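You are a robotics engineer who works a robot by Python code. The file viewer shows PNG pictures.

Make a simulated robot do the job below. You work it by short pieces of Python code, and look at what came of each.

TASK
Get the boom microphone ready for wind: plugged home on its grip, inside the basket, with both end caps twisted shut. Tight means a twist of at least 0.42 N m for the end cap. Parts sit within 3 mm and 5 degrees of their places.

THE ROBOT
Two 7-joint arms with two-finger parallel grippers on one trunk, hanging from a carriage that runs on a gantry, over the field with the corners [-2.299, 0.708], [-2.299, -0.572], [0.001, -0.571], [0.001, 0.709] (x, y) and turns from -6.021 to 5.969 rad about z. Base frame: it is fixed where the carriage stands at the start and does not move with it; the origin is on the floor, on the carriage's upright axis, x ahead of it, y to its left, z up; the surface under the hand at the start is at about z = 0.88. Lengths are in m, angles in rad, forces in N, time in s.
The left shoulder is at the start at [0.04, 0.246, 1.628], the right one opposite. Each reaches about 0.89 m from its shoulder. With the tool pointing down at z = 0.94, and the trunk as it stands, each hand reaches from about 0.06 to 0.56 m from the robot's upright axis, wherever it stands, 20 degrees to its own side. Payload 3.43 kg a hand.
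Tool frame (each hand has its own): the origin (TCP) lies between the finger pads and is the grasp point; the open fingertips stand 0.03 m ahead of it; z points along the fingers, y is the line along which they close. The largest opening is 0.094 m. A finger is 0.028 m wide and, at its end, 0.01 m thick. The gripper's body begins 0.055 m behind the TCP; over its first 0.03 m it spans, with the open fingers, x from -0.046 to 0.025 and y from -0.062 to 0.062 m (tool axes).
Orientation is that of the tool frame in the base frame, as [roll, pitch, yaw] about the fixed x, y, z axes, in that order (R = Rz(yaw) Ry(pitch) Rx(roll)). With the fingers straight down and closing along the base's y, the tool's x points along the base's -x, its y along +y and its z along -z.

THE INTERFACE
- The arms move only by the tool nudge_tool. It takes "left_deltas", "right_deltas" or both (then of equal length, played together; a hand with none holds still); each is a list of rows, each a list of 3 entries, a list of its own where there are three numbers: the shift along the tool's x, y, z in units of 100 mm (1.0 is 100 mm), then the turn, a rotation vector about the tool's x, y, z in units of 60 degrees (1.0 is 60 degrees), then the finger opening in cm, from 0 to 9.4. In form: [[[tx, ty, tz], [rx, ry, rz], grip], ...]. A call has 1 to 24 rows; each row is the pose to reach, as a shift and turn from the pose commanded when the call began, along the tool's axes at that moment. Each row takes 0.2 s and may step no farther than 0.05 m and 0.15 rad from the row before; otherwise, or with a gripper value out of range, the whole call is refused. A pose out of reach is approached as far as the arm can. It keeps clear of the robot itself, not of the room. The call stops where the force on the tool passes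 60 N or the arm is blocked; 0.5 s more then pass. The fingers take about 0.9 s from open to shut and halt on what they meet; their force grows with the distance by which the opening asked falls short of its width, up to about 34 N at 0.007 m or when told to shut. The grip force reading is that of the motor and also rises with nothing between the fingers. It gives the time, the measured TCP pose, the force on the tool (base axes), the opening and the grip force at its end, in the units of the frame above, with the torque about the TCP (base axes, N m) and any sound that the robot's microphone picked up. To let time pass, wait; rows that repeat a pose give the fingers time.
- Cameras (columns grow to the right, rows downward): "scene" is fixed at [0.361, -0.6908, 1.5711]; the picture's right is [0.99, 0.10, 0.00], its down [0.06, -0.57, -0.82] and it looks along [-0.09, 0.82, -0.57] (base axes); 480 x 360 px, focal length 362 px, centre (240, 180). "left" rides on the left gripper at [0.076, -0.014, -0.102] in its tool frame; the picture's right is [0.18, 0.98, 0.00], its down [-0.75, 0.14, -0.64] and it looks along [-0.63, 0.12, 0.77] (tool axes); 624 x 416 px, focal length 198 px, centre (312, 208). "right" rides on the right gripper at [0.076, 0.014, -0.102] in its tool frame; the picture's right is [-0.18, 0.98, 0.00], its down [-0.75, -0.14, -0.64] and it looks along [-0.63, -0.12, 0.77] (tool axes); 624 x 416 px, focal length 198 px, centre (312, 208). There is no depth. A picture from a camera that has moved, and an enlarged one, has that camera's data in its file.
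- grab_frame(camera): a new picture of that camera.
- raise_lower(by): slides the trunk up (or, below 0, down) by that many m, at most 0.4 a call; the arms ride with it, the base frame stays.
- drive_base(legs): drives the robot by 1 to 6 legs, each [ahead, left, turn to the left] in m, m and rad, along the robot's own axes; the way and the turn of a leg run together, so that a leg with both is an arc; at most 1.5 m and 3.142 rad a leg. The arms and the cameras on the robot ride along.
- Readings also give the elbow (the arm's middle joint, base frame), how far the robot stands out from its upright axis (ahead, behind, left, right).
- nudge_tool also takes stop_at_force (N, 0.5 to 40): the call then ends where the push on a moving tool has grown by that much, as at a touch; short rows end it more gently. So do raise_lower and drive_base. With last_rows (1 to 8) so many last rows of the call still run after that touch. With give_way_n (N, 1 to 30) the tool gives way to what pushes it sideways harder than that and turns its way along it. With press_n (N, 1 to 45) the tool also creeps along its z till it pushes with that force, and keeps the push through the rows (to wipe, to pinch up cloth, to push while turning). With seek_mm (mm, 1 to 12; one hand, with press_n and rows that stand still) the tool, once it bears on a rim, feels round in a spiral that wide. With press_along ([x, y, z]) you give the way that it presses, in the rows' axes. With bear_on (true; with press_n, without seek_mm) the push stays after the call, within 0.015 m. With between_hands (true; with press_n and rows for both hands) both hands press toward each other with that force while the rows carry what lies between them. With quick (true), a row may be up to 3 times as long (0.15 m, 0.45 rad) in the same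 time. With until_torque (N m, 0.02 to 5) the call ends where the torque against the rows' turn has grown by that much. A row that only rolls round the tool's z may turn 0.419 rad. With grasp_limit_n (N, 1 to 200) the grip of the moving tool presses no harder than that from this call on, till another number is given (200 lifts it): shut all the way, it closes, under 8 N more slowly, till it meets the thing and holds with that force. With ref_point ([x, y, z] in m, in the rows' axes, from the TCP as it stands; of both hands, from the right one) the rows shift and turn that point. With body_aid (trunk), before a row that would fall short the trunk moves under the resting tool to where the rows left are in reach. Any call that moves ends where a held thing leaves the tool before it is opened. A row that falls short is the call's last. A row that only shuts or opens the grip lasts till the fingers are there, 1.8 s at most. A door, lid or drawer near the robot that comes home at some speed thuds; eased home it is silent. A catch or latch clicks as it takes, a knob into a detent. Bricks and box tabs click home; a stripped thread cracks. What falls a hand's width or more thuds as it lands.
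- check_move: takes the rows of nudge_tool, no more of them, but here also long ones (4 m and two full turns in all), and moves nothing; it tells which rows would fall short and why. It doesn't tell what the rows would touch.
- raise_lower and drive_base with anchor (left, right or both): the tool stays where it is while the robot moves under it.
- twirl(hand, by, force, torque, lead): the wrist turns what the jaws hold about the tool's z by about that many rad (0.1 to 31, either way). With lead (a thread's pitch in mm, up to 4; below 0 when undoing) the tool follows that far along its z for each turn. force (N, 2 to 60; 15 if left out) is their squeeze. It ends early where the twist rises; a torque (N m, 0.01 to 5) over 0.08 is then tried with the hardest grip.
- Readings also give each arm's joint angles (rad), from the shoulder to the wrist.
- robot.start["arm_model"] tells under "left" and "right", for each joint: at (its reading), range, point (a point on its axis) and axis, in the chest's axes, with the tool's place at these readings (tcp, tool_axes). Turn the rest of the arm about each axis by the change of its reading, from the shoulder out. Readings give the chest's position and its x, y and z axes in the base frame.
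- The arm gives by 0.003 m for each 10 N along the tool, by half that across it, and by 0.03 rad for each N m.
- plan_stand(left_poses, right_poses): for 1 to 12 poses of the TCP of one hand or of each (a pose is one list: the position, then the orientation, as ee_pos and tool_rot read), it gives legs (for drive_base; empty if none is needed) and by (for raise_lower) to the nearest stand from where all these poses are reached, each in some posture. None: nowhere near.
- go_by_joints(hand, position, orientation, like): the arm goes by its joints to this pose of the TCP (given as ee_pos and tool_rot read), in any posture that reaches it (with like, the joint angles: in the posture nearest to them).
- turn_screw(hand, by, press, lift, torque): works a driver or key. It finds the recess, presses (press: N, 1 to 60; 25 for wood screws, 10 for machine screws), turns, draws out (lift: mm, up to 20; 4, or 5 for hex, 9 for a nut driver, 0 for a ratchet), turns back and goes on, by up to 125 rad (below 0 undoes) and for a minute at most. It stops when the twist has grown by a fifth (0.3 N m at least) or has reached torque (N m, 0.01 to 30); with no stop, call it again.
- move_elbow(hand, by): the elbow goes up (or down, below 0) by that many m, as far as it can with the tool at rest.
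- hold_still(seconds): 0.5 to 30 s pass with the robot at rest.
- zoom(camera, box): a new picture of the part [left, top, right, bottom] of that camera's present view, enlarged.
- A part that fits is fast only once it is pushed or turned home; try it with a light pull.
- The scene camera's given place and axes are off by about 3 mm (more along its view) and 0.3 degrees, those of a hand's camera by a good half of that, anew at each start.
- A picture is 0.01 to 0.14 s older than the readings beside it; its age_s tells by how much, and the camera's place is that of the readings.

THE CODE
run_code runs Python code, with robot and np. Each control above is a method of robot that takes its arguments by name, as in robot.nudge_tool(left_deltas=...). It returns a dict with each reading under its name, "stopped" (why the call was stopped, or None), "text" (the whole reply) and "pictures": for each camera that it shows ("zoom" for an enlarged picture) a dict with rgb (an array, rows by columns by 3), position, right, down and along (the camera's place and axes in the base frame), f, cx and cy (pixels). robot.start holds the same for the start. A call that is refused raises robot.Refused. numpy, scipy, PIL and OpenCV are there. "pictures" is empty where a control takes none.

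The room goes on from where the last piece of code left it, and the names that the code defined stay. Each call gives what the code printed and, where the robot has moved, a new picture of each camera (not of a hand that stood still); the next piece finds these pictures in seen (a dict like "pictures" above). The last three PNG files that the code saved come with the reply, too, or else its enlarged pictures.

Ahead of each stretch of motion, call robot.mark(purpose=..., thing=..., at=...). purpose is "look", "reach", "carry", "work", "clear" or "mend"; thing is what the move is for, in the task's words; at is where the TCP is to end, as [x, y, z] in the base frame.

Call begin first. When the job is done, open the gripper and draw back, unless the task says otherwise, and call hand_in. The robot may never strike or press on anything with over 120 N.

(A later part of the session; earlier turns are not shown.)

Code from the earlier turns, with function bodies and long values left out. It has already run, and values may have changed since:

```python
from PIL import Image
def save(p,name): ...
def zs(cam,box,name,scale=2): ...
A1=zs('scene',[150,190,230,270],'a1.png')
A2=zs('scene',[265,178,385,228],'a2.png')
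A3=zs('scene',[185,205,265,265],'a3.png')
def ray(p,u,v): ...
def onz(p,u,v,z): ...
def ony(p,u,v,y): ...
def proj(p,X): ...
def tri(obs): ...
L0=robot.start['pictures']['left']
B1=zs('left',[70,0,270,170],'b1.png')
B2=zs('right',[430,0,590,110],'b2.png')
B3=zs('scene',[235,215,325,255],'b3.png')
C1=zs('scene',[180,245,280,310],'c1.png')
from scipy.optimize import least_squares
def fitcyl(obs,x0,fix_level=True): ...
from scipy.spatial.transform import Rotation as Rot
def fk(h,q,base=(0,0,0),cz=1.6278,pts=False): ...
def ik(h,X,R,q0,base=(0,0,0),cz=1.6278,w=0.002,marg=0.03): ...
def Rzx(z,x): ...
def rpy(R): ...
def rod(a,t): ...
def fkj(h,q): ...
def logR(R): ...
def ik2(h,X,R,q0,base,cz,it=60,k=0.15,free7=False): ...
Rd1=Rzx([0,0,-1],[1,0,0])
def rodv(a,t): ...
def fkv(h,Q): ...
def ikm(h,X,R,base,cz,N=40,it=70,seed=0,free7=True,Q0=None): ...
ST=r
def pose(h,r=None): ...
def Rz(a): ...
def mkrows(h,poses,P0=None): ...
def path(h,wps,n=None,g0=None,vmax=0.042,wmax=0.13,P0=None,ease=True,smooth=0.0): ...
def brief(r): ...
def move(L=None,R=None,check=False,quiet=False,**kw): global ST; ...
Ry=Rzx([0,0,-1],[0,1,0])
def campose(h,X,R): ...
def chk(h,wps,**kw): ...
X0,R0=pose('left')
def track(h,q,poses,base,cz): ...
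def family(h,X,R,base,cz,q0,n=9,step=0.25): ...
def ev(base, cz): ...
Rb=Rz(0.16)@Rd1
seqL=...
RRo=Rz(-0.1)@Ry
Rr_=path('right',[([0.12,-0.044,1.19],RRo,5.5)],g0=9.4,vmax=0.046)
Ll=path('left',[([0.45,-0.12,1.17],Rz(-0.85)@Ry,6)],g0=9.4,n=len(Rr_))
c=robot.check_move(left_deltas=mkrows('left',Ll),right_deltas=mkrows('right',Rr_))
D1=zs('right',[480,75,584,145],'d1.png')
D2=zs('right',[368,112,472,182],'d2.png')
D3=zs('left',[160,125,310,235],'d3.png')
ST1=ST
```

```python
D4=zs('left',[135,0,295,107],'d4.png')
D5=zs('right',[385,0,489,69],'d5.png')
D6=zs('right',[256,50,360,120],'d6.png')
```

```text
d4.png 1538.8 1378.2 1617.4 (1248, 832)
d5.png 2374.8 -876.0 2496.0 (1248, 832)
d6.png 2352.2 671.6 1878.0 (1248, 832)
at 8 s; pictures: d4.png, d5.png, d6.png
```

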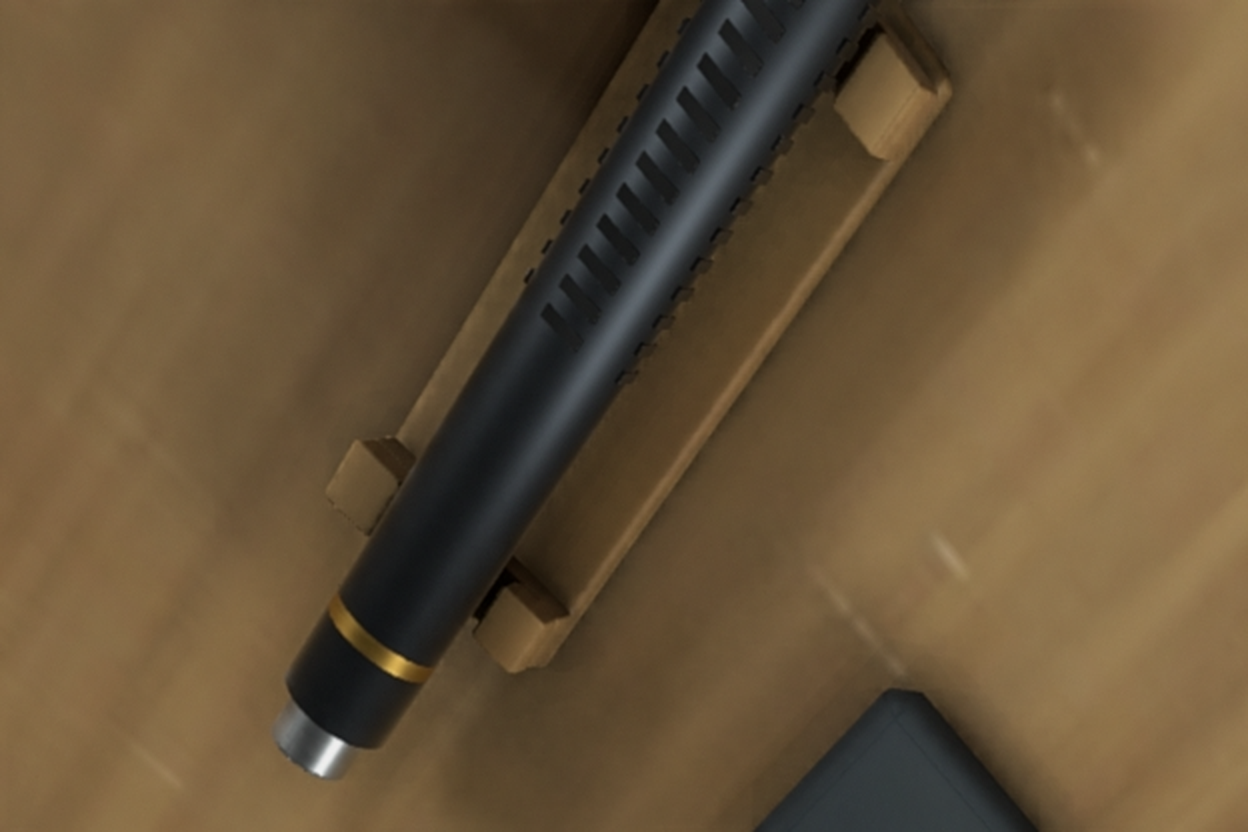

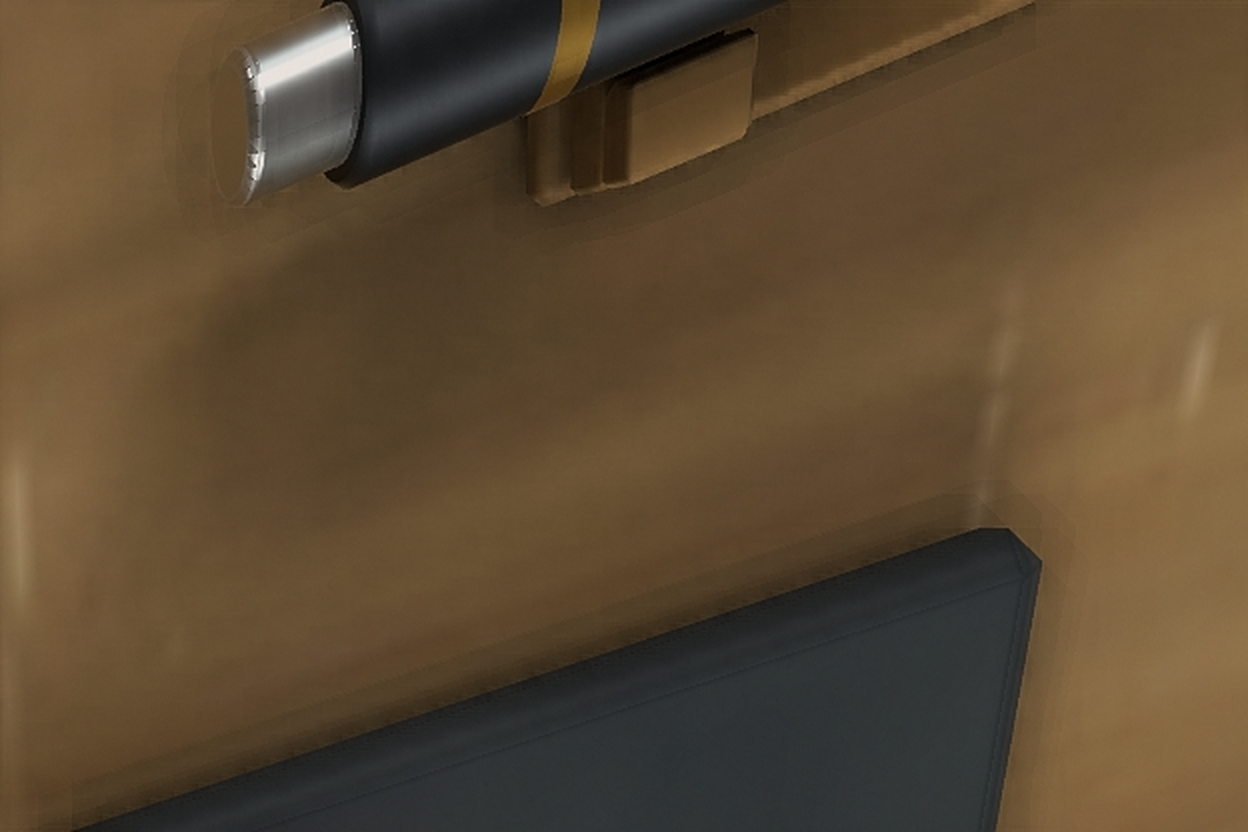

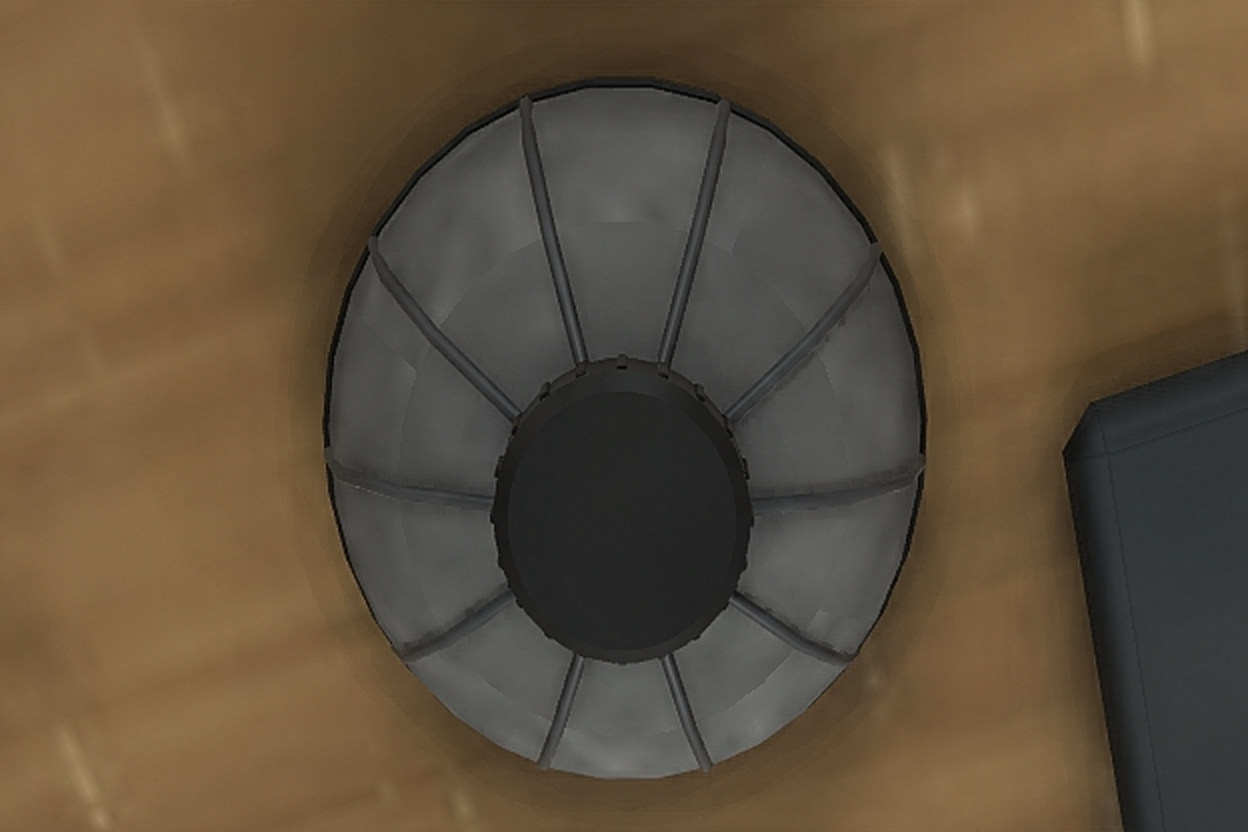

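```python
VIEW={}  # name -> (camera, shot id)
def reg(p,cam,shot): p['cam']=cam;p['shot']=shot;return p
for p in(A1,A2,A3,B3,C1):reg(p,'scene','s')
reg(B1,'left','l0');reg(B2,'right','r0')
for p in(D1,D2,D5,D6):reg(p,'right','r1')
for p in(D3,D4):reg(p,'left','l1')
PTS={
 'tip+':[(B3,570,366),(D1,901,300),(D3,935,92)],
 'sh+':[(B3,510,341),(D1,793,299),(D3,866,124)],
 'sh-':[(B3,509,420),(D1,697,538),(D3,963,231)],
 'rear-':[(A3,76,352),(D2,128,583)],
 'baseBL':[(C1,170,112),(D6,1107,452)],
 'baseBR':[(C1,885,163),(D5,1025,577),(D4,896,708)],
 'lblTL':[(C1,332,430),(D2,235,267)],
 'lblBR':[(C1,615,522),(D3,928,300)],
 'lug':[(A2,867,421),(B2,338,597)],
 'm1':[(A2,553,550),(B1,637,363),(B2,134,55)],
 'm2':[(A2,581,560),(B2,218,49)],
 'm3':[(A2,555,585),(B1,637,406),(B2,99,142)],
 'm4':[(B3,508,606),(D4,950,557)],
}
for k,v in PTS.items():print(k,*tri(v))
```

```text
tip+ [ 0.4076 -0.1037  1.0237] [array([  9. , -11.3]), array([-38.3,  -2.1]), array([8.6, 8.6])]
sh+ [ 0.3953 -0.0998  1.0256] [array([  9. , -10.5]), array([-37.1,   0.6]), array([7.4, 6.9])]
sh- [ 0.3951 -0.1236  1.0262] [array([  8.8, -10.2]), array([-34. ,  -0.9]), array([6.7, 6.2])]
rear- [ 0.1967 -0.1255  1.0243] [array([ 5.3, -1.1]), array([-7.1,  3.6])]
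baseBL [ 0.1859 -0.047   0.8891] [array([ 4.3, -1. ]), array([-6.7,  4.7])]
baseBR [ 0.3779 -0.045   0.8911] [array([ 9.5, -7.6]), array([-20.8,  -8.3]), array([ 9.4, 13.3])]
lblTL [ 0.2465 -0.1488  0.8921] [array([ 5. , -1.4]), array([-6.8,  3.7])]
lblBR [ 0.3152 -0.1667  0.8899] [array([-2.1, -1.7]), array([ 2.3, -0.8])]
lug [0.6559 0.1444 0.9082] [array([-3.7, -1.1]), array([-3.4,  6.2])]
m1 [0.5425 0.0821 0.8894] [array([-1.3,  4.4]), array([-1.9,  2.8]), array([ 9.7, -5.1])]
m2 [0.5513 0.1029 0.8733] [array([-17.2,  -9.7]), array([-23.7,  40.4])]
m3 [0.5524 0.0776 0.8821] [array([24., -4.]), array([  3. , -12.7]), array([ -4.1, -21.7])]
m4 [ 0.403  -0.0294  0.8705] [array([ 0.3, -0.1]), array([0.1, 0.1])]
at 8 s; pictures: none, as the robot has not moved
```

```python
import cv2
def mosaic(cam,shot,k=3,box=None):
    W,H=(480,360) if cam=='scene' else (624,416)
    box=box or [0,0,W,H];w,h=W/k,H/k;out=[]
    for y in np.arange(box[1],box[3]-1,h*0.97):
        for x in np.arange(box[0],box[2]-1,w*0.97):
            x_=min(x,W-w);y_=min(y,H-h)
            p=dict(robot.zoom(camera=cam,box=[int(x_),int(y_),int(x_+w),int(y_+h)])['pictures']['zoom']);out.append(reg(p,cam,shot))
    return out
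GX=np.arange(-0.15,0.85,0.0005);GY=np.arange(0.33,-0.28,-0.0005)
def ortho(pics,z=0.88,cor=None):
    G=np.stack(list(np.meshgrid(GX,GY))+[np.full((len(GY),len(GX)),z)],-1)
    im=np.zeros(G.shape,np.uint8);idx=-np.ones(G.shape[:2],int)
    for i,p in enumerate(pics):
        pc=cor(p) if cor else p
        uv=(proj(pc,G)-0.5).astype(np.float32);H,W=p['rgb'].shape[:2]
        ok=(uv[...,0]>1)&(uv[...,0]<W-2)&(uv[...,1]>1)&(uv[...,1]<H-2)&((G-pc['position'])@np.array(pc['along'])>0)
        w=cv2.remap(p['rgb'],uv[...,0],uv[...,1],cv2.INTER_LINEAR);im[ok]=w[ok];idx[ok]=i
    return im,idx
MS=mosaic('scene','s',4,[20,165,470,355]);ML1=mosaic('left','l1',3,[0,0,610,240]);MR1=mosaic('right','r1',3,[100,0,624,200])
OS=ortho(MS);OL1=ortho(ML1);OR1=ortho(MR1)
Image.fromarray(np.vstack([OS[0],OL1[0],OR1[0]])).resize((800,1464)).save('o.png')
```

```text
at 8 s; pictures: o.png
```

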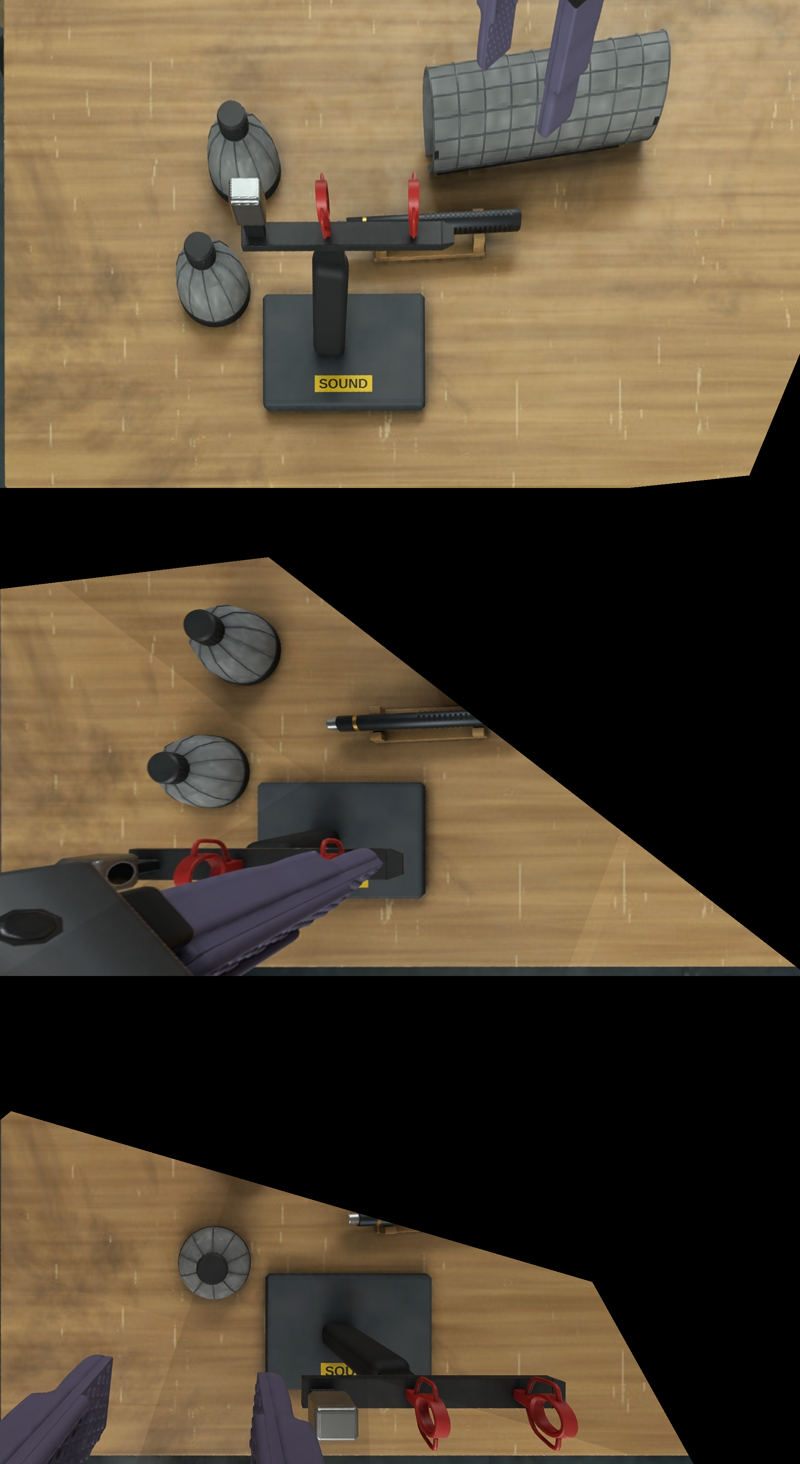

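```python
def prep(O):
    im=O[0].astype(np.float32);r,g,b=im[...,0],im[...,1],im[...,2]
    wood=((r>b*1.18)&(r>g*1.05)&(r<g*1.55)&(r>55)&(O[1]>=0)).astype(np.uint8)
    wood=cv2.morphologyEx(wood,cv2.MORPH_CLOSE,np.ones((7,7),np.uint8))
    gr=np.log(b+g*0.5+10);hp=cv2.GaussianBlur(gr,(0,0),1.8)-cv2.GaussianBlur(gr,(0,0),7)
    return hp,cv2.erode(wood,np.ones((61,61),np.uint8))
def keypts(O):
    hp,m=prep(O);m=m.copy()
    # leave out the wooden rest
    m[(GY[:,None]>-0.02)&(GY[:,None]<0.07)&(GX[None]>0.28)&(GX[None]<0.5)]=0
    k=cv2.goodFeaturesToTrack(hp,260,0.03,26,mask=m,blockSize=13)
    return hp,k[:,0].astype(int)
HPS,KP=keypts(OS);print(len(KP))
def back(O,pics,x,y,z=0.88):
    i=O[1][int(round(y)),int(round(x))]
    if i<0:return None
    X=np.array([GX[0]+x*0.0005,GY[0]-y*0.0005,z]);u,v=proj(pics[i],X);return (pics[i],u,v)
TP={}
def match(O,pics,w=22,s=22,thr=0.78):
    hp,m=prep(O);n=0;D=[]
    for j,(x,y) in enumerate(KP):
        if min(x,y)<w+s or x>=hp.shape[1]-w-s or y>=hp.shape[0]-w-s or not m[y,x]:continue
        c=cv2.matchTemplate(hp[y-w-s:y+w+s+1,x-w-s:x+w+s+1],HPS[y-w:y+w+1,x-w:x+w+1],cv2.TM_CCOEFF_NORMED)
        _,mx,_,(a,b)=cv2.minMaxLoc(c)
        if mx<thr or not(0<a<2*s and 0<b<2*s):continue
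        cx=2*c[b,a]-c[b,a-1]-c[b,a+1];cy=2*c[b,a]-c[b-1,a]-c[b+1,a]
        if cx<0.008 or cy<0.008:continue
        dx=a-s+0.5*(c[b,a+1]-c[b,a-1])/cx;dy=b-s+0.5*(c[b+1,a]-c[b-1,a])/cy
        o=back(O,pics,x+dx,y+dy)
        if o is None:continue
        TP.setdefault(j,[back(OS,MS,x,y)]).append(o);n+=1;D.append((dx/2,-dy/2))
    print('matches',n,np.median(D,0) if n else None)
match(OL1,ML1);match(OR1,MR1)
l0=[reg(dict(L0),'left','l0'),B1];r0=[reg(dict(R0),'right','r0'),B2]
match(ortho(l0),l0);match(ortho(r0),r0)
SHOT={'l0':pose('left',robot.start),'r0':pose('right',robot.start),'l1':pose('left',ST1),'r1':pose('right',ST1)}
CAL={}
def cor(p,C=None):
    C=CAL if C is None else C
    B=np.c_[p['right'],p['down'],p['along']];o=np.array(p['position'],float)
    c=C.get(p['cam'],np.zeros(6))
    o=o+B@c[:3];B=B@rod2(c[3:])
    if p['cam']!='scene' and p['shot'] in C:
        e=C[p['shot']];X=SHOT[p['shot']][0];Re=rod2(e[3:]);o=X+e[:3]+Re@(o-X);B=Re@B
    return dict(p,position=o,right=B[:,0],down=B[:,1],along=B[:,2])
def rod2(v):
    n=np.linalg.norm(v);return np.eye(3) if n<1e-12 else rod(v/n,n)
for k in('m1','m2','m3','m4'):PTS.pop(k,None)
def BA():
    global CAL,ZT
    keys=['scene','left','right']+list(SHOT)
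    sig=np.concatenate([[.003,.003,.005,.005,.005,.005] if k=='scene' else [.0017]*3+[.003]*3 if k in('left','right') else [.0007]*3+[.0015]*3 for k in keys])
    obs=[]
    for gi,(flat,v) in enumerate([(False,v) for v in PTS.values()]+[(True,v) for v in TP.values()]):
        for p,u,w in v:obs.append((gi,flat,p,u,w))
    G=np.array([o[0] for o in obs]);FL=np.array([o[1] for o in obs]);ng=G.max()+1
    flatg=np.zeros(ng,bool);flatg[G[FL]]=True
    dc=np.array([[(o[3]-o[2]['cx'])/o[2]['f'],(o[4]-o[2]['cy'])/o[2]['f'],1] for o in obs]);dc/=np.linalg.norm(dc,axis=1)[:,None]
    rep={o[2]['shot']:o[2] for o in obs};sh=np.array([o[2]['shot'] for o in obs])
    def res(x,ret=False):
        C={k:x[6*i:6*i+6]*sig[6*i:6*i+6] for i,k in enumerate(keys)};zt=0.88+x[-1]*0.01
        O=np.zeros((len(obs),3));D=np.zeros((len(obs),3))
        for s_,p in rep.items():
            pc=cor(p,C);m=sh==s_;O[m]=pc['position'];D[m]=dc[m]@np.c_[pc['right'],pc['down'],pc['along']].T
        M=np.eye(3)-D[:,:,None]*D[:,None,:];A=np.zeros((ng,3,3));b=np.zeros((ng,3))
        np.add.at(A,G,M);np.add.at(b,G,np.einsum('nij,nj->ni',M,O))
        A[flatg,2,2]+=1e4;b[flatg,2]+=1e4*zt
        X=np.linalg.solve(A,b[...,None])[...,0];e=np.einsum('nij,nj->ni',M,X[G]-O)
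        if ret:return C,zt,e,X
        e=e/0.0003;n=np.linalg.norm(e,axis=1,keepdims=True);e=e*np.sqrt(np.log1p(n**2/4)*4)/np.maximum(n,1e-9)
        return np.r_[e.ravel(),x]
    x0=np.r_[np.concatenate([CAL.get(k,np.zeros(6)) for k in keys])/sig,0]
    s=least_squares(res,x0);CAL,ZT,e,X=res(s.x,True)
    n=np.linalg.norm(e,axis=1)*1000
    print('table z',ZT,'median mm',np.median(n),'90%',np.percentile(n,90))
    for k in keys:print(k,(CAL[k]*1000).round(1))
    for i,k in enumerate(PTS):print(k,X[i],n[G==i].round(2))
BA()
```

```text
154
matches 28 [3.0094 6.9375]
matches 43 [-1.7786  7.2336]
Traceback (most recent call last):
  File "code23", line 35, in <module>
    l0=[reg(dict(L0),'left','l0'),B1];r0=[reg(dict(R0),'right','r0'),B2]
                                              ~~~~^^^^
ValueError: dictionary update sequence element #0 has length 3; 2 is required
at 8 s; pictures: none, as the robot has not moved
```

```python
TP={}
match(OL1,ML1,s=34);match(OR1,MR1,s=34)
l0=[reg(dict(robot.start['pictures']['left']),'left','l0'),B1];r0=[reg(dict(robot.start['pictures']['right']),'right','r0'),B2]
match(ortho(l0),l0,s=34);match(ortho(r0),r0,s=34)
SHOT={'l0':pose('left',robot.start),'r0':pose('right',robot.start),'l1':pose('left',ST1),'r1':pose('right',ST1)}
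CAL={}
def rod2(v):
    n=np.linalg.norm(v);return np.eye(3) if n<1e-12 else rod(v/n,n)
def cor(p,C=None):
    C=CAL if C is None else C
    B=np.c_[p['right'],p['down'],p['along']];o=np.array(p['position'],float)
    c=C.get(p['cam'],np.zeros(6))
    o=o+B@c[:3];B=B@rod2(c[3:])
    if p['cam']!='scene' and p['shot'] in C:
        e=C[p['shot']];X=SHOT[p['shot']][0];Re=rod2(e[3:]);o=X+e[:3]+Re@(o-X);B=Re@B
    return dict(p,position=o,right=B[:,0],down=B[:,1],along=B[:,2])
for k in('m1','m2','m3','m4'):PTS.pop(k,None)
def BA(show=True):
    global CAL,ZT
    keys=['scene','left','right']+list(SHOT)
    sig=np.concatenate([[.003,.003,.005,.005,.005,.005] if k=='scene' else [.0017]*3+[.003]*3 if k in('left','right') else [.0007]*3+[.0015]*3 for k in keys])
    obs=[]
    for gi,(flat,v) in enumerate([(False,v) for v in PTS.values()]+[(True,v) for v in TP.values()]):
        for p,u,w in v:obs.append((gi,flat,p,u,w))
    G=np.array([o[0] for o in obs]);FL=np.array([o[1] for o in obs]);ng=G.max()+1
    flatg=np.zeros(ng,bool);flatg[G[FL]]=True
    dc=np.array([[(o[3]-o[2]['cx'])/o[2]['f'],(o[4]-o[2]['cy'])/o[2]['f'],1] for o in obs]);dc/=np.linalg.norm(dc,axis=1)[:,None]
    rep={o[2]['shot']:o[2] for o in obs};sh=np.array([o[2]['shot'] for o in obs])
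    def res(x,ret=False,rob=True):
        C={k:x[6*i:6*i+6]*sig[6*i:6*i+6] for i,k in enumerate(keys)};zt=0.88+x[-1]*0.01
        O=np.zeros((len(obs),3));D=np.zeros((len(obs),3))
        for s_,p in rep.items():
            pc=cor(p,C);m=sh==s_;O[m]=pc['position'];D[m]=dc[m]@np.c_[pc['right'],pc['down'],pc['along']].T
        M=np.eye(3)-D[:,:,None]*D[:,None,:];A=np.zeros((ng,3,3));b=np.zeros((ng,3))
        np.add.at(A,G,M);np.add.at(b,G,np.einsum('nij,nj->ni',M,O))
        A[flatg,2,2]+=1e4;b[flatg,2]+=1e4*zt
        X=np.linalg.solve(A,b[...,None])[...,0];e=np.einsum('nij,nj->ni',M,X[G]-O)
        if ret:return C,zt,e,X
        e=e/0.0003
        if rob:n=np.linalg.norm(e,axis=1,keepdims=True);e=e*np.sqrt(np.log1p(n**2/4)*4)/np.maximum(n,1e-9)
        return np.r_[e.ravel(),x]
    x0=np.r_[np.concatenate([CAL.get(k,np.zeros(6)) for k in keys])/sig,0]
    if not CAL:x0=least_squares(lambda x:res(x,rob=False),x0).x
    s=least_squares(res,x0);CAL,ZT,e,X=res(s.x,True)
    n=np.linalg.norm(e,axis=1)*1000
    print('table z',ZT,'median mm',np.median(n),'90%',np.percentile(n,90))
    for k in keys:print(k,(CAL[k]*1000).round(1))
    if show:
      for i,k in enumerate(PTS):print(k,X[i],n[G==i].round(2))
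BA()
```

```text
matches 48 [ 0.9216 10.1991]
matches 45 [-1.8205  7.5378]
matches 19 [ 0.9152 -1.9333]
matches 33 [-0.4499  6.3645]
table z 0.8832018377426496 median mm 0.10755232778635782 90% 0.21393603770060052
scene [ 1.4 -5.3  1.2  1.3  0.8  3.4]
left [-0.5  1.5  2.6 -1.3  1.2  0.6]
right [ 0.4  0.9  1.3 -0.8  0.4 -0.4]
l0 [-0.4  0.6 -0.1  0.2  0.2  0.3]
r0 [ 0.5 -0.8  0.  -0.9 -0.4 -0.6]
l1 [-1.  -0.1 -0.1 -0.3  0.1 -0.1]
r1 [ 0.8  0.2 -0.1  0.2 -0.9  0.7]
tip+ [ 0.4068 -0.1034  1.0289] [0.18 0.1  0.24]
sh+ [ 0.3947 -0.0996  1.0307] [0.14 0.18 0.16]
sh- [ 0.3945 -0.1229  1.0313] [0.11 0.08 0.06]
rear- [ 0.1973 -0.1228  1.0309] [0.24 0.24]
baseBL [ 0.187  -0.0465  0.8986] [0.19 0.19]
baseBR [ 0.3771 -0.0459  0.8984] [0.7  0.66 1.04]
lblTL [ 0.2466 -0.1466  0.8998] [0.15 0.15]
lblBR [ 0.3168 -0.1664  0.8999] [0.15 0.15]
lug [0.653  0.1323 0.9248] [0.25 0.25]
at 8 s; pictures: none, as the robot has not moved
```

```python
def circ_res(p,uv,C,n,r):
    o=[]
    for u,v in uv:
        a,d=ray(cor(p),u,v);X=a+d*((C-a)@n)/(d@n);o.append(np.linalg.norm(X-C)-r)
    return o
ex=np.array([1.,0,0]);YR=-0.1113
def fitring(p,uv,x0,y=YR):
    s=least_squares(lambda q:circ_res(p,uv,np.array([q[0],y,q[1]]),ex,q[2]),x0);return s.x,np.abs(s.fun).max()*1000
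print('r2 rear outer',fitring(D1,[(490,630),(520,530),(590,466),(645,456),(700,470),(740,520),(752,580),(730,660),(680,725),(605,746),(540,725),(503,680)],[0.36,1.058,0.013]))
print('r2 chamfer',fitring(D1,[(506,630),(535,535),(590,488),(645,479),(700,505),(724,570),(715,650),(670,705),(605,727),(545,703)],[0.36,1.058,0.012]))
print('r2 bore',fitring(D1,[(533,615),(550,545),(600,502),(650,491),(560,685),(610,706)],[0.36,1.058,0.01]))
print('r2 front outer',fitring(D1,[(868,550),(855,490),(820,445),(850,630),(800,690)],[0.37,1.058,0.013]))
print('r1 rear outer',fitring(D2,[(917,400),(930,330),(960,285),(990,278),(1035,305),(1066,390),(1060,470),(1030,525),(1000,537),(950,510),(925,455)],[0.275,1.058,0.013]))
print('sock',fitring(D3,[(248,725),(262,700),(285,695),(315,710),(333,742),(325,764),(300,771),(262,752)],[0.227,1.058,0.008]))
def cyl(obs,x0,xref,level=True):
    def res(q):
        P=np.array([xref,q[0],q[1]]);a=np.array([np.cos(q[2]),np.sin(q[2]),0 if level else q[4]]);a/=np.linalg.norm(a);r=[]
        for p,u,v in obs:
            o,d=ray(cor(p),u,v);n=np.cross(d,a);n/=np.linalg.norm(n);r.append(abs((P-o)@n)-q[3])
        return r
    s=least_squares(res,x0);return s.x,(s.fun*1000).round(1)
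mo=[(B3,60,298),(B3,330,309),(B3,870,328),(B3,870,402),(B1,330,120),(B1,414,130),(D4,290,672),(D4,500,330),(D4,385,740),(D4,600,411),(D5,400,166),(D5,520,118)]
mic,res=cyl(mo,[0.025,0.91,0.02,0.01],0.475);print('mic',mic,res)
bas,res=cyl([(A2,140,266),(A2,790,247),(A2,150,485),(A2,820,461),(B1,540,0),(B1,785,745),(B1,869,0),(B1,994,690),(B2,384,0),(B2,312,580),(B2,903,0),(B2,760,495)],[0.14,0.925,0.15,0.04],0.55);print('basket',bas,res)
def onaxis(p,u,v,P,a):
    o,d=ray(cor(p),u,v);t=np.linalg.lstsq(np.c_[a,-d],o-P,rcond=None)[0];return P+a*t[0]
Pm=np.array([0.475,mic[0],mic[1]]);am=np.array([np.cos(mic[2]),np.sin(mic[2]),0])
print('mic front',onaxis(B3,890,365,Pm,am),onaxis(B1,372,130,Pm,am),'plug end',onaxis(D5,232,128,Pm,am),'body end',onaxis(D5,335,88,Pm,am))
print('plug r',cyl([(D5,250,42),(D5,325,7),(D5,250,204),(D5,325,172),(D4,278,728),(D4,343,770)],[0.025,0.91,0.02,0.007],0.28))
print('rest front', onz(cor(D4),950,92,ZT),onz(cor(B3),728,478,ZT), 'rest top',tri([(cor(D4),921,86),(cor(B3),720,441)]))
```

```text
r2 rear outer (array([0.3623, 1.0591, 0.0133]), np.float64(0.38389633120354194))
r2 chamfer (array([0.3621, 1.0591, 0.0113]), np.float64(0.3899628454484827))
r2 bore (array([0.3634, 1.0589, 0.0099]), np.float64(0.15101331246303829))
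r2 front outer (array([0.3709, 1.0588, 0.014 ]), np.float64(0.07696228717448024))
r1 rear outer (array([0.277 , 1.0596, 0.0134]), np.float64(0.5289275765064643))
sock (array([0.2276, 1.0592, 0.0082]), np.float64(0.4353292852714791))
mic [0.0341 0.9066 0.0458 0.0091] [ 0.1 -0.2 -0.1  0.1  0.2  0.1 -0.   0.1 -0.1 -0.7  0.1  0.4]
basket [0.1575 0.923  0.1489 0.0392] [-0.  -0.3  0.1 -0.5 -0.9  0.2 -0.2 -0.4  1.1 -0.1  0.5  0.5]
mic front [0.4959 0.0351 0.9066] [0.4952 0.0351 0.9066] plug end [0.2755 0.025  0.9066] body end [0.2868 0.0255 0.9066]
plug r (array([0.0253, 0.9065, 0.0634, 0.0067]), array([ 0.3,  0.3,  0.2,  0.4, -0.6, -0.6]))
rest front [0.4556 0.014  0.8832] [0.4575 0.0156 0.8832] rest top (array([0.454 , 0.015 , 0.8963]), [array([ 2.1, -1.1]), array([-1.2, -0.8])])
at 8 s; pictures: none, as the robot has not moved
```

```python
Rmic=Rz(0.046)@Rd1
Ll=path('left',[([0.525,-0.01,1.06],Rz(0.15)@Rd1,5),([0.505,0.035,0.985],Rmic,4.5)],g0=6)
c=chk('left',Ll+[([0.485,0.0345,0.95],Rmic,4.5),([0.477,0.0342,0.9216],Rmic,4.5)])
if 'short' not in c['text']:
    robot.mark(purpose='reach',thing='microphone',at=[0.477,0.034,0.922])
    r=move(L=Ll)
```

```text
every row is in reach
left [0.5061, 0.035, 0.9843] [3.136, 0.0, 0.04] F [0.8, 0.1, 0.5] T [-0.01, 0.0, -0.01] gap 0.0447 0.0 q [-0.272, -0.126, 1.096, 1.559, -0.654, -1.255, -1.993]
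right [0.1196, -0.0424, 1.1893] [3.137, 0.001, 1.47] F [0.3, 0.4, -0.3] T [-0.01, -0.01, 0.03] gap 0.055 0.1 q [0.024, -0.068, -1.122, 1.831, -0.024, -1.895, 1.248]
t 11.4 stopped None chest [-0.0034, 0.1694, 1.6284] {"left joints allow a turn about the tool's z of": [2.793, -1.047]}
at 11 s; pictures: scene, left
```

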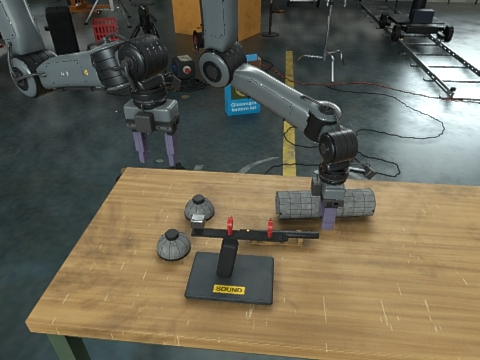

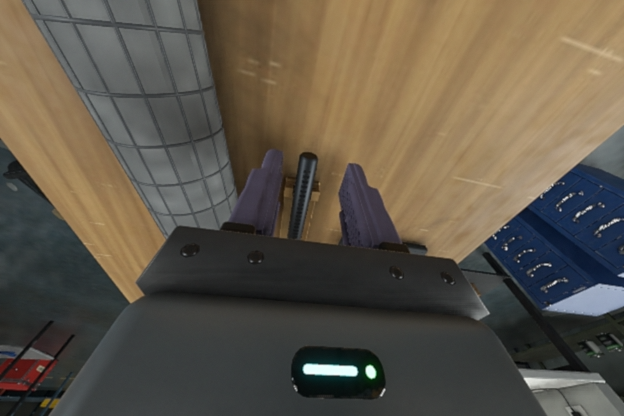

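```python
SHOT['l2']=pose('left');ML2=mosaic('left','l2',2,[0,0,624,300]);match(ortho(ML2),ML2,s=34);BA(show=False)
E1=reg(zs('left',[234,140,384,240],'e1.png'),'left','l2')
E2=reg(zs('left',[0,0,360,240],'e2.png'),'left','l2')
mic,res=cyl(mo,[0.025,0.91,0.02,0.01],0.477);print('mic',mic,res)
def draw(p,lines,name,col=(0,255,0)):
    im=np.ascontiguousarray(p['rgb']).copy()
    for Ln in lines:
        uv=proj(cor(p),np.array(Ln));cv2.polylines(im,[np.round((uv-0.5)*8).astype(np.int32)],False,col,1,cv2.LINE_AA,3)
    Image.fromarray(im).save(name)
def circle(C,n,r,N=48):
    n=np.array(n,float);n/=np.linalg.norm(n);a=np.cross(n,[0,0,1.]) if abs(n[2])<0.9 else np.array([1.,0,0]);a/=np.linalg.norm(a);b=np.cross(n,a);t=np.linspace(0,2*np.pi,N+1)
    return np.array(C)+r*(np.outer(np.cos(t),a)+np.outer(np.sin(t),b))
Pm=np.array([0.477,mic[0],mic[1]]);am=np.array([np.cos(mic[2]),np.sin(mic[2]),0])
draw(E1,[circle(Pm+am*s,am,0.0095) for s in(0.0185,-0.04,-0.1)],'e1.png')
```

```text
matches 16 [2.5599 0.4649]
table z 0.8838035299124799 median mm 0.10921911355613241 90% 0.2133114804436117
scene [ 0.9 -5.5  2.2  1.3  1.5  3.8]
left [-1.1  1.6  2.7 -1.1  0.6  1.1]
right [ 0.5  0.8  1.2 -0.7 -0.   0.1]
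l0 [-0.5  0.6 -0.1  0.3  0.3  0.2]
r0 [ 0.4 -0.9  0.  -1.  -0.2 -0.7]
l1 [-0.7 -0.5 -0.1 -0.7  0.  -0.1]
r1 [ 0.9  0.  -0.1 -0.  -0.9  0.7]
l2 [-0.2  0.6 -0.   0.4 -0.2 -0.2]
e1.png 1646.4 649.0 565.8 (1248, 832)
e2.png 686.0 1081.6 721.0 (1248, 832)
mic [0.034  0.9071 0.0451 0.0091] [ 0.1 -0.2 -0.1  0.1  0.2  0.1 -0.   0.1 -0.1 -0.7  0.1  0.4]
at 11 s; pictures: e2.png, e1.png
```

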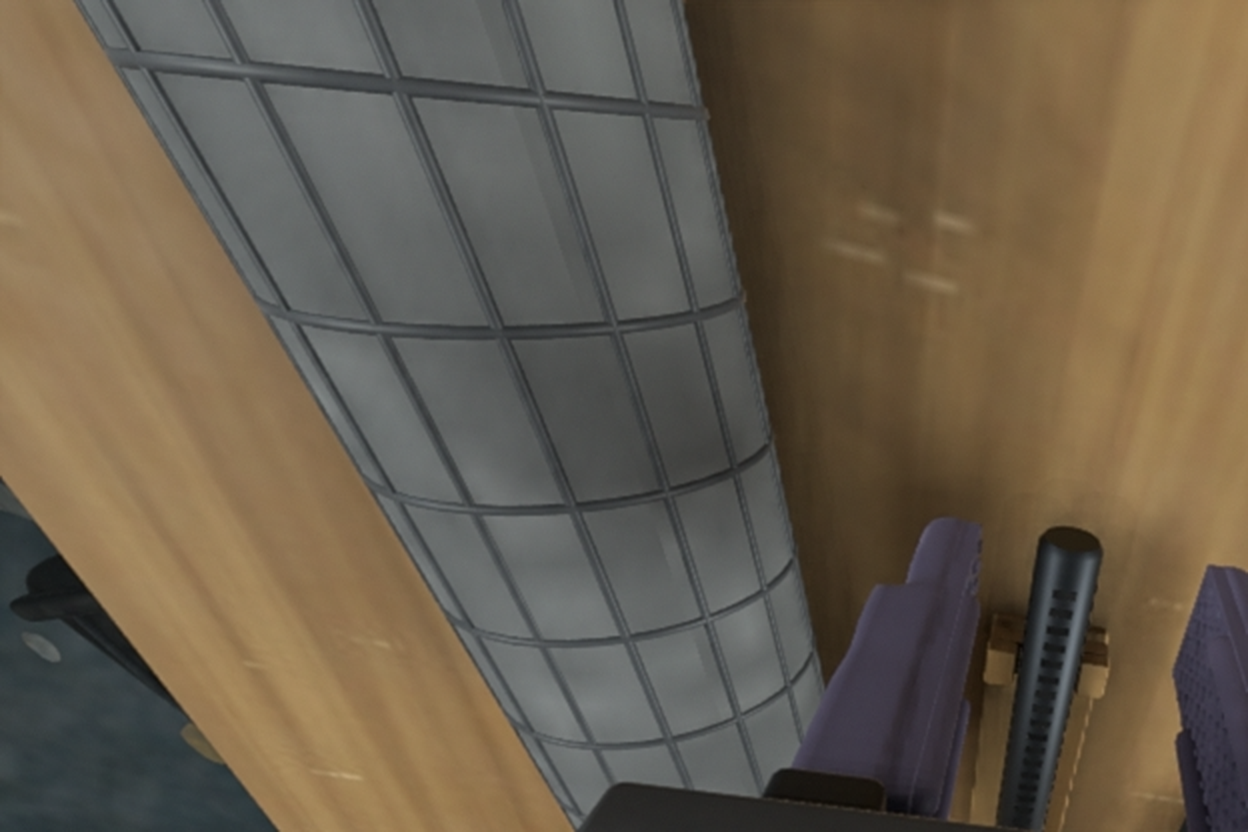

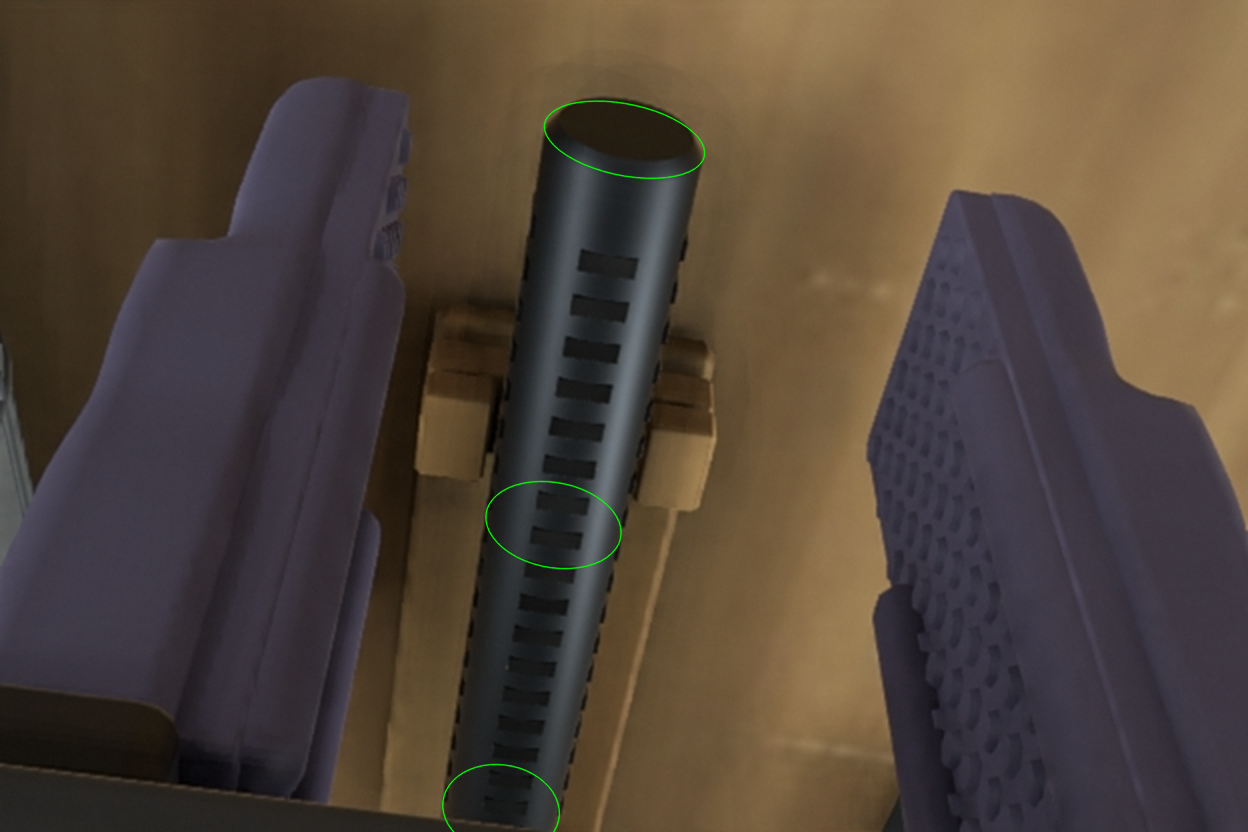

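```python
Xg=np.array([0.477,0.034,0.9221]);Rmic=Rz(0.0451)@Rd1
Ll=path('left',[([0.484,0.0343,0.95],Rmic,4.0),(Xg,Rmic,3.4)],g0=4.5,vmax=0.025)
Ll+=[(Xg,Rmic,3.4),(Xg,Rmic,0)]
robot.mark(purpose='reach',thing='microphone',at=Xg.tolist())
r=move(L=Ll,grasp_limit_n=200)
```

```text
left [0.4763, 0.034, 0.9223] [-3.136, -0.007, 0.046] F [0.2, 0.1, -0.5] T [0.0, 0.03, -0.02] gap 0.0181 33.9 q [-0.344, -0.066, 0.866, 1.384, -0.442, -1.065, -1.981]
right [0.1196, -0.0423, 1.1892] [3.137, 0.001, 1.47] F [-0.7, -0.2, -0.8] T [0.0, 0.01, 0.01] gap 0.055 0.0 q [0.023, -0.068, -1.122, 1.831, -0.024, -1.895, 1.248]
t 13.5 stopped None chest [-0.0035, 0.1694, 1.6284] {'left_mean force': [-0.22, -0.1, -0.07], 'right_mean force': [0.06, 0.38, 0.2], "left joints allow a turn about the tool's z of": [2.793, -1.047]}
at 14 s; pictures: scene, left
```

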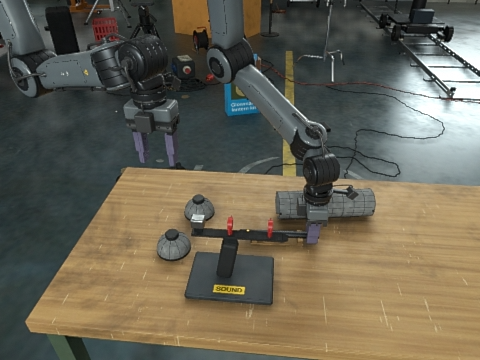

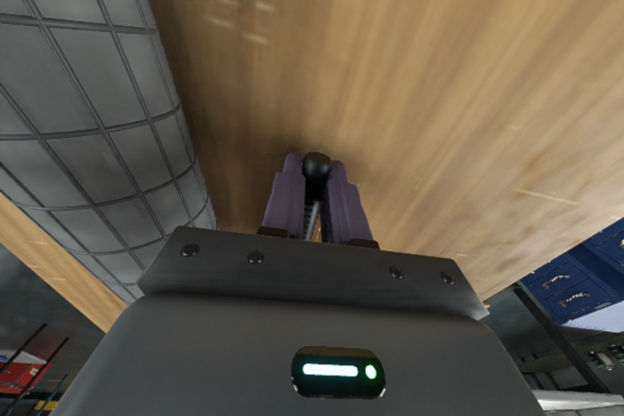

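```python
Xg_,Rg_=pose('left')
am=np.array([np.cos(0.0455),np.sin(0.0455),0])
tipH=Rg_.T@(np.array([0.2755,0.034-0.2015*0.0455,0.9071])-Xg_);axH=Rg_.T@am
print(tipH,axH)
Rins=Rot.align_vectors([[1,0,0],[0,1,0]],[axH,[0,-1,0]],weights=[100,1])[0].as_matrix();print(rpy(Rins))
AX=np.array([0,-0.1113,1.0595])
Xi=AX+[0.385,0,0]-Rins@tipH;print(Xi)
Ll=path('left',[(Xg_+[0.001,0,0.03],Rg_,0),([0.575,0.0,1.04],Rins,0),(Xi+[0.022,0.03,0.004],Rins,0),(Xi,Rins,0)],vmax=0.035)
c=chk('left',Ll+[(Xi-[0.17,0,0],Rins,0)]);print(len(Ll))
if 'short' not in c['text']:
    robot.mark(purpose='carry',thing='microphone',at=Xi.tolist())
    r=move(L=Ll)
```

```text
[-0.2011  0.      0.0138] [1.     0.0005 0.007 ]
[3.141592653589793, -0.006997094287651384, 0.0005338022104559581]
[ 0.586  -0.1112  1.0747]
   every row is in reach
11
left [0.586, -0.1099, 1.076] [3.14, -0.006, 0.004] F [0.0, 0.6, -2.0] T [0.03, -0.17, 0.01] gap 0.0179 34.2 q [0.059, 0.122, 1.077, 1.435, -0.77, -1.562, -1.878]
right [0.1194, -0.0424, 1.1892] [3.137, 0.001, 1.47] F [0.5, -0.1, 0.3] T [0.02, 0.01, 0.01] gap 0.055 0.1 q [0.024, -0.068, -1.122, 1.831, -0.024, -1.897, 1.248]
t 16.1 stopped None chest [-0.0036, 0.1693, 1.6283] {"left joints allow a turn about the tool's z of": [2.793, -6.283]}
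at 16 s; pictures: scene, left
```

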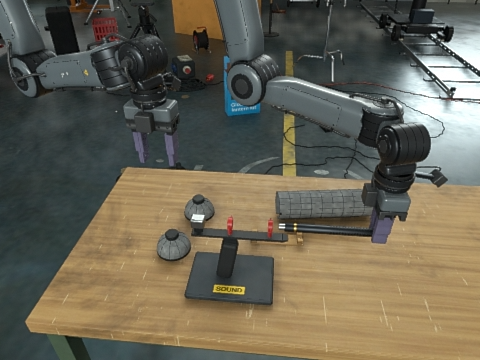

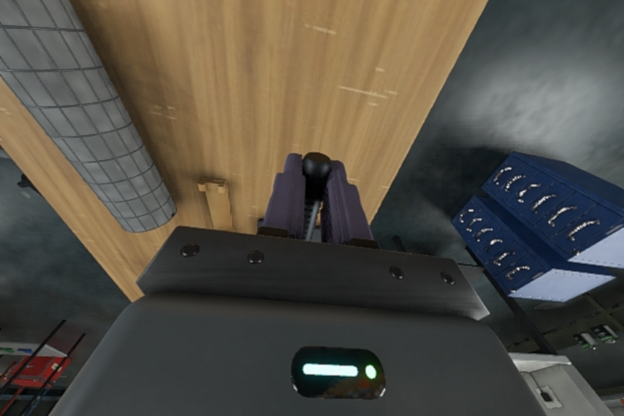

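```python
def zr(box,name):
    p=zs('right',box,name)
    for k in('position','right','down','along'):p[k]=D1[k]
    return reg(p,'right','r1')
def zsc(box,name):return reg(zs('scene',box,name),'scene','s')
r2=fitring(D1,[(490,630),(520,530),(590,466),(645,456),(700,470),(740,520),(752,580),(730,660),(680,725),(605,746),(540,725),(503,680)],[0.36,1.058,0.013])[0]
BA();
F1=zr([510,75,624,151],'f1.png');F2=zsc([258,203,338,263],'f2.png');F3=zsc([320,203,400,263],'f3.png')
r2c=circle([r2[0],YR,r2[1]],ex,r2[2]);print(r2)
draw(F1,[r2c],'f1.png');draw(F2,[r2c],'f2.png')
```

```text
table z 0.8838036493419086 median mm 0.10921787096961154 90% 0.21331356165274568
scene [ 0.9 -5.5  2.2  1.3  1.5  3.8]
left [-1.1  1.6  2.7 -1.1  0.6  1.1]
right [ 0.5  0.8  1.2 -0.7 -0.   0.1]
l0 [-0.5  0.6 -0.1  0.3  0.3  0.2]
r0 [ 0.4 -0.9  0.  -1.  -0.2 -0.7]
l1 [-0.7 -0.5 -0.1 -0.7  0.  -0.1]
r1 [ 0.9  0.  -0.1 -0.  -0.9  0.7]
l2 [-0.2  0.6 -0.   0.4 -0.2 -0.2]
tip+ [ 0.4067 -0.1034  1.0292] [0.19 0.1  0.24]
sh+ [ 0.3945 -0.0995  1.0311] [0.14 0.18 0.15]
sh- [ 0.3943 -0.1229  1.0317] [0.11 0.08 0.05]
rear- [ 0.1974 -0.1226  1.0313] [0.24 0.24]
baseBL [ 0.1871 -0.0464  0.8991] [0.19 0.19]
baseBR [ 0.377 -0.046  0.899] [0.69 0.66 1.03]
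lblTL [ 0.2467 -0.1464  0.9004] [0.15 0.15]
lblBR [ 0.3167 -0.1663  0.9005] [0.15 0.15]
lug [0.6527 0.1319 0.9252] [0.25 0.25]
f1.png 2166.4 -2167.6 1456.0 (1248, 832)
f2.png 4347.6 -216.0 -276.0 (960, 720)
f3.png 4347.6 -960.0 -276.0 (960, 720)
[0.3623 1.0593 0.0133]
at 16 s; pictures: f3.png, f1.png, f2.png
```

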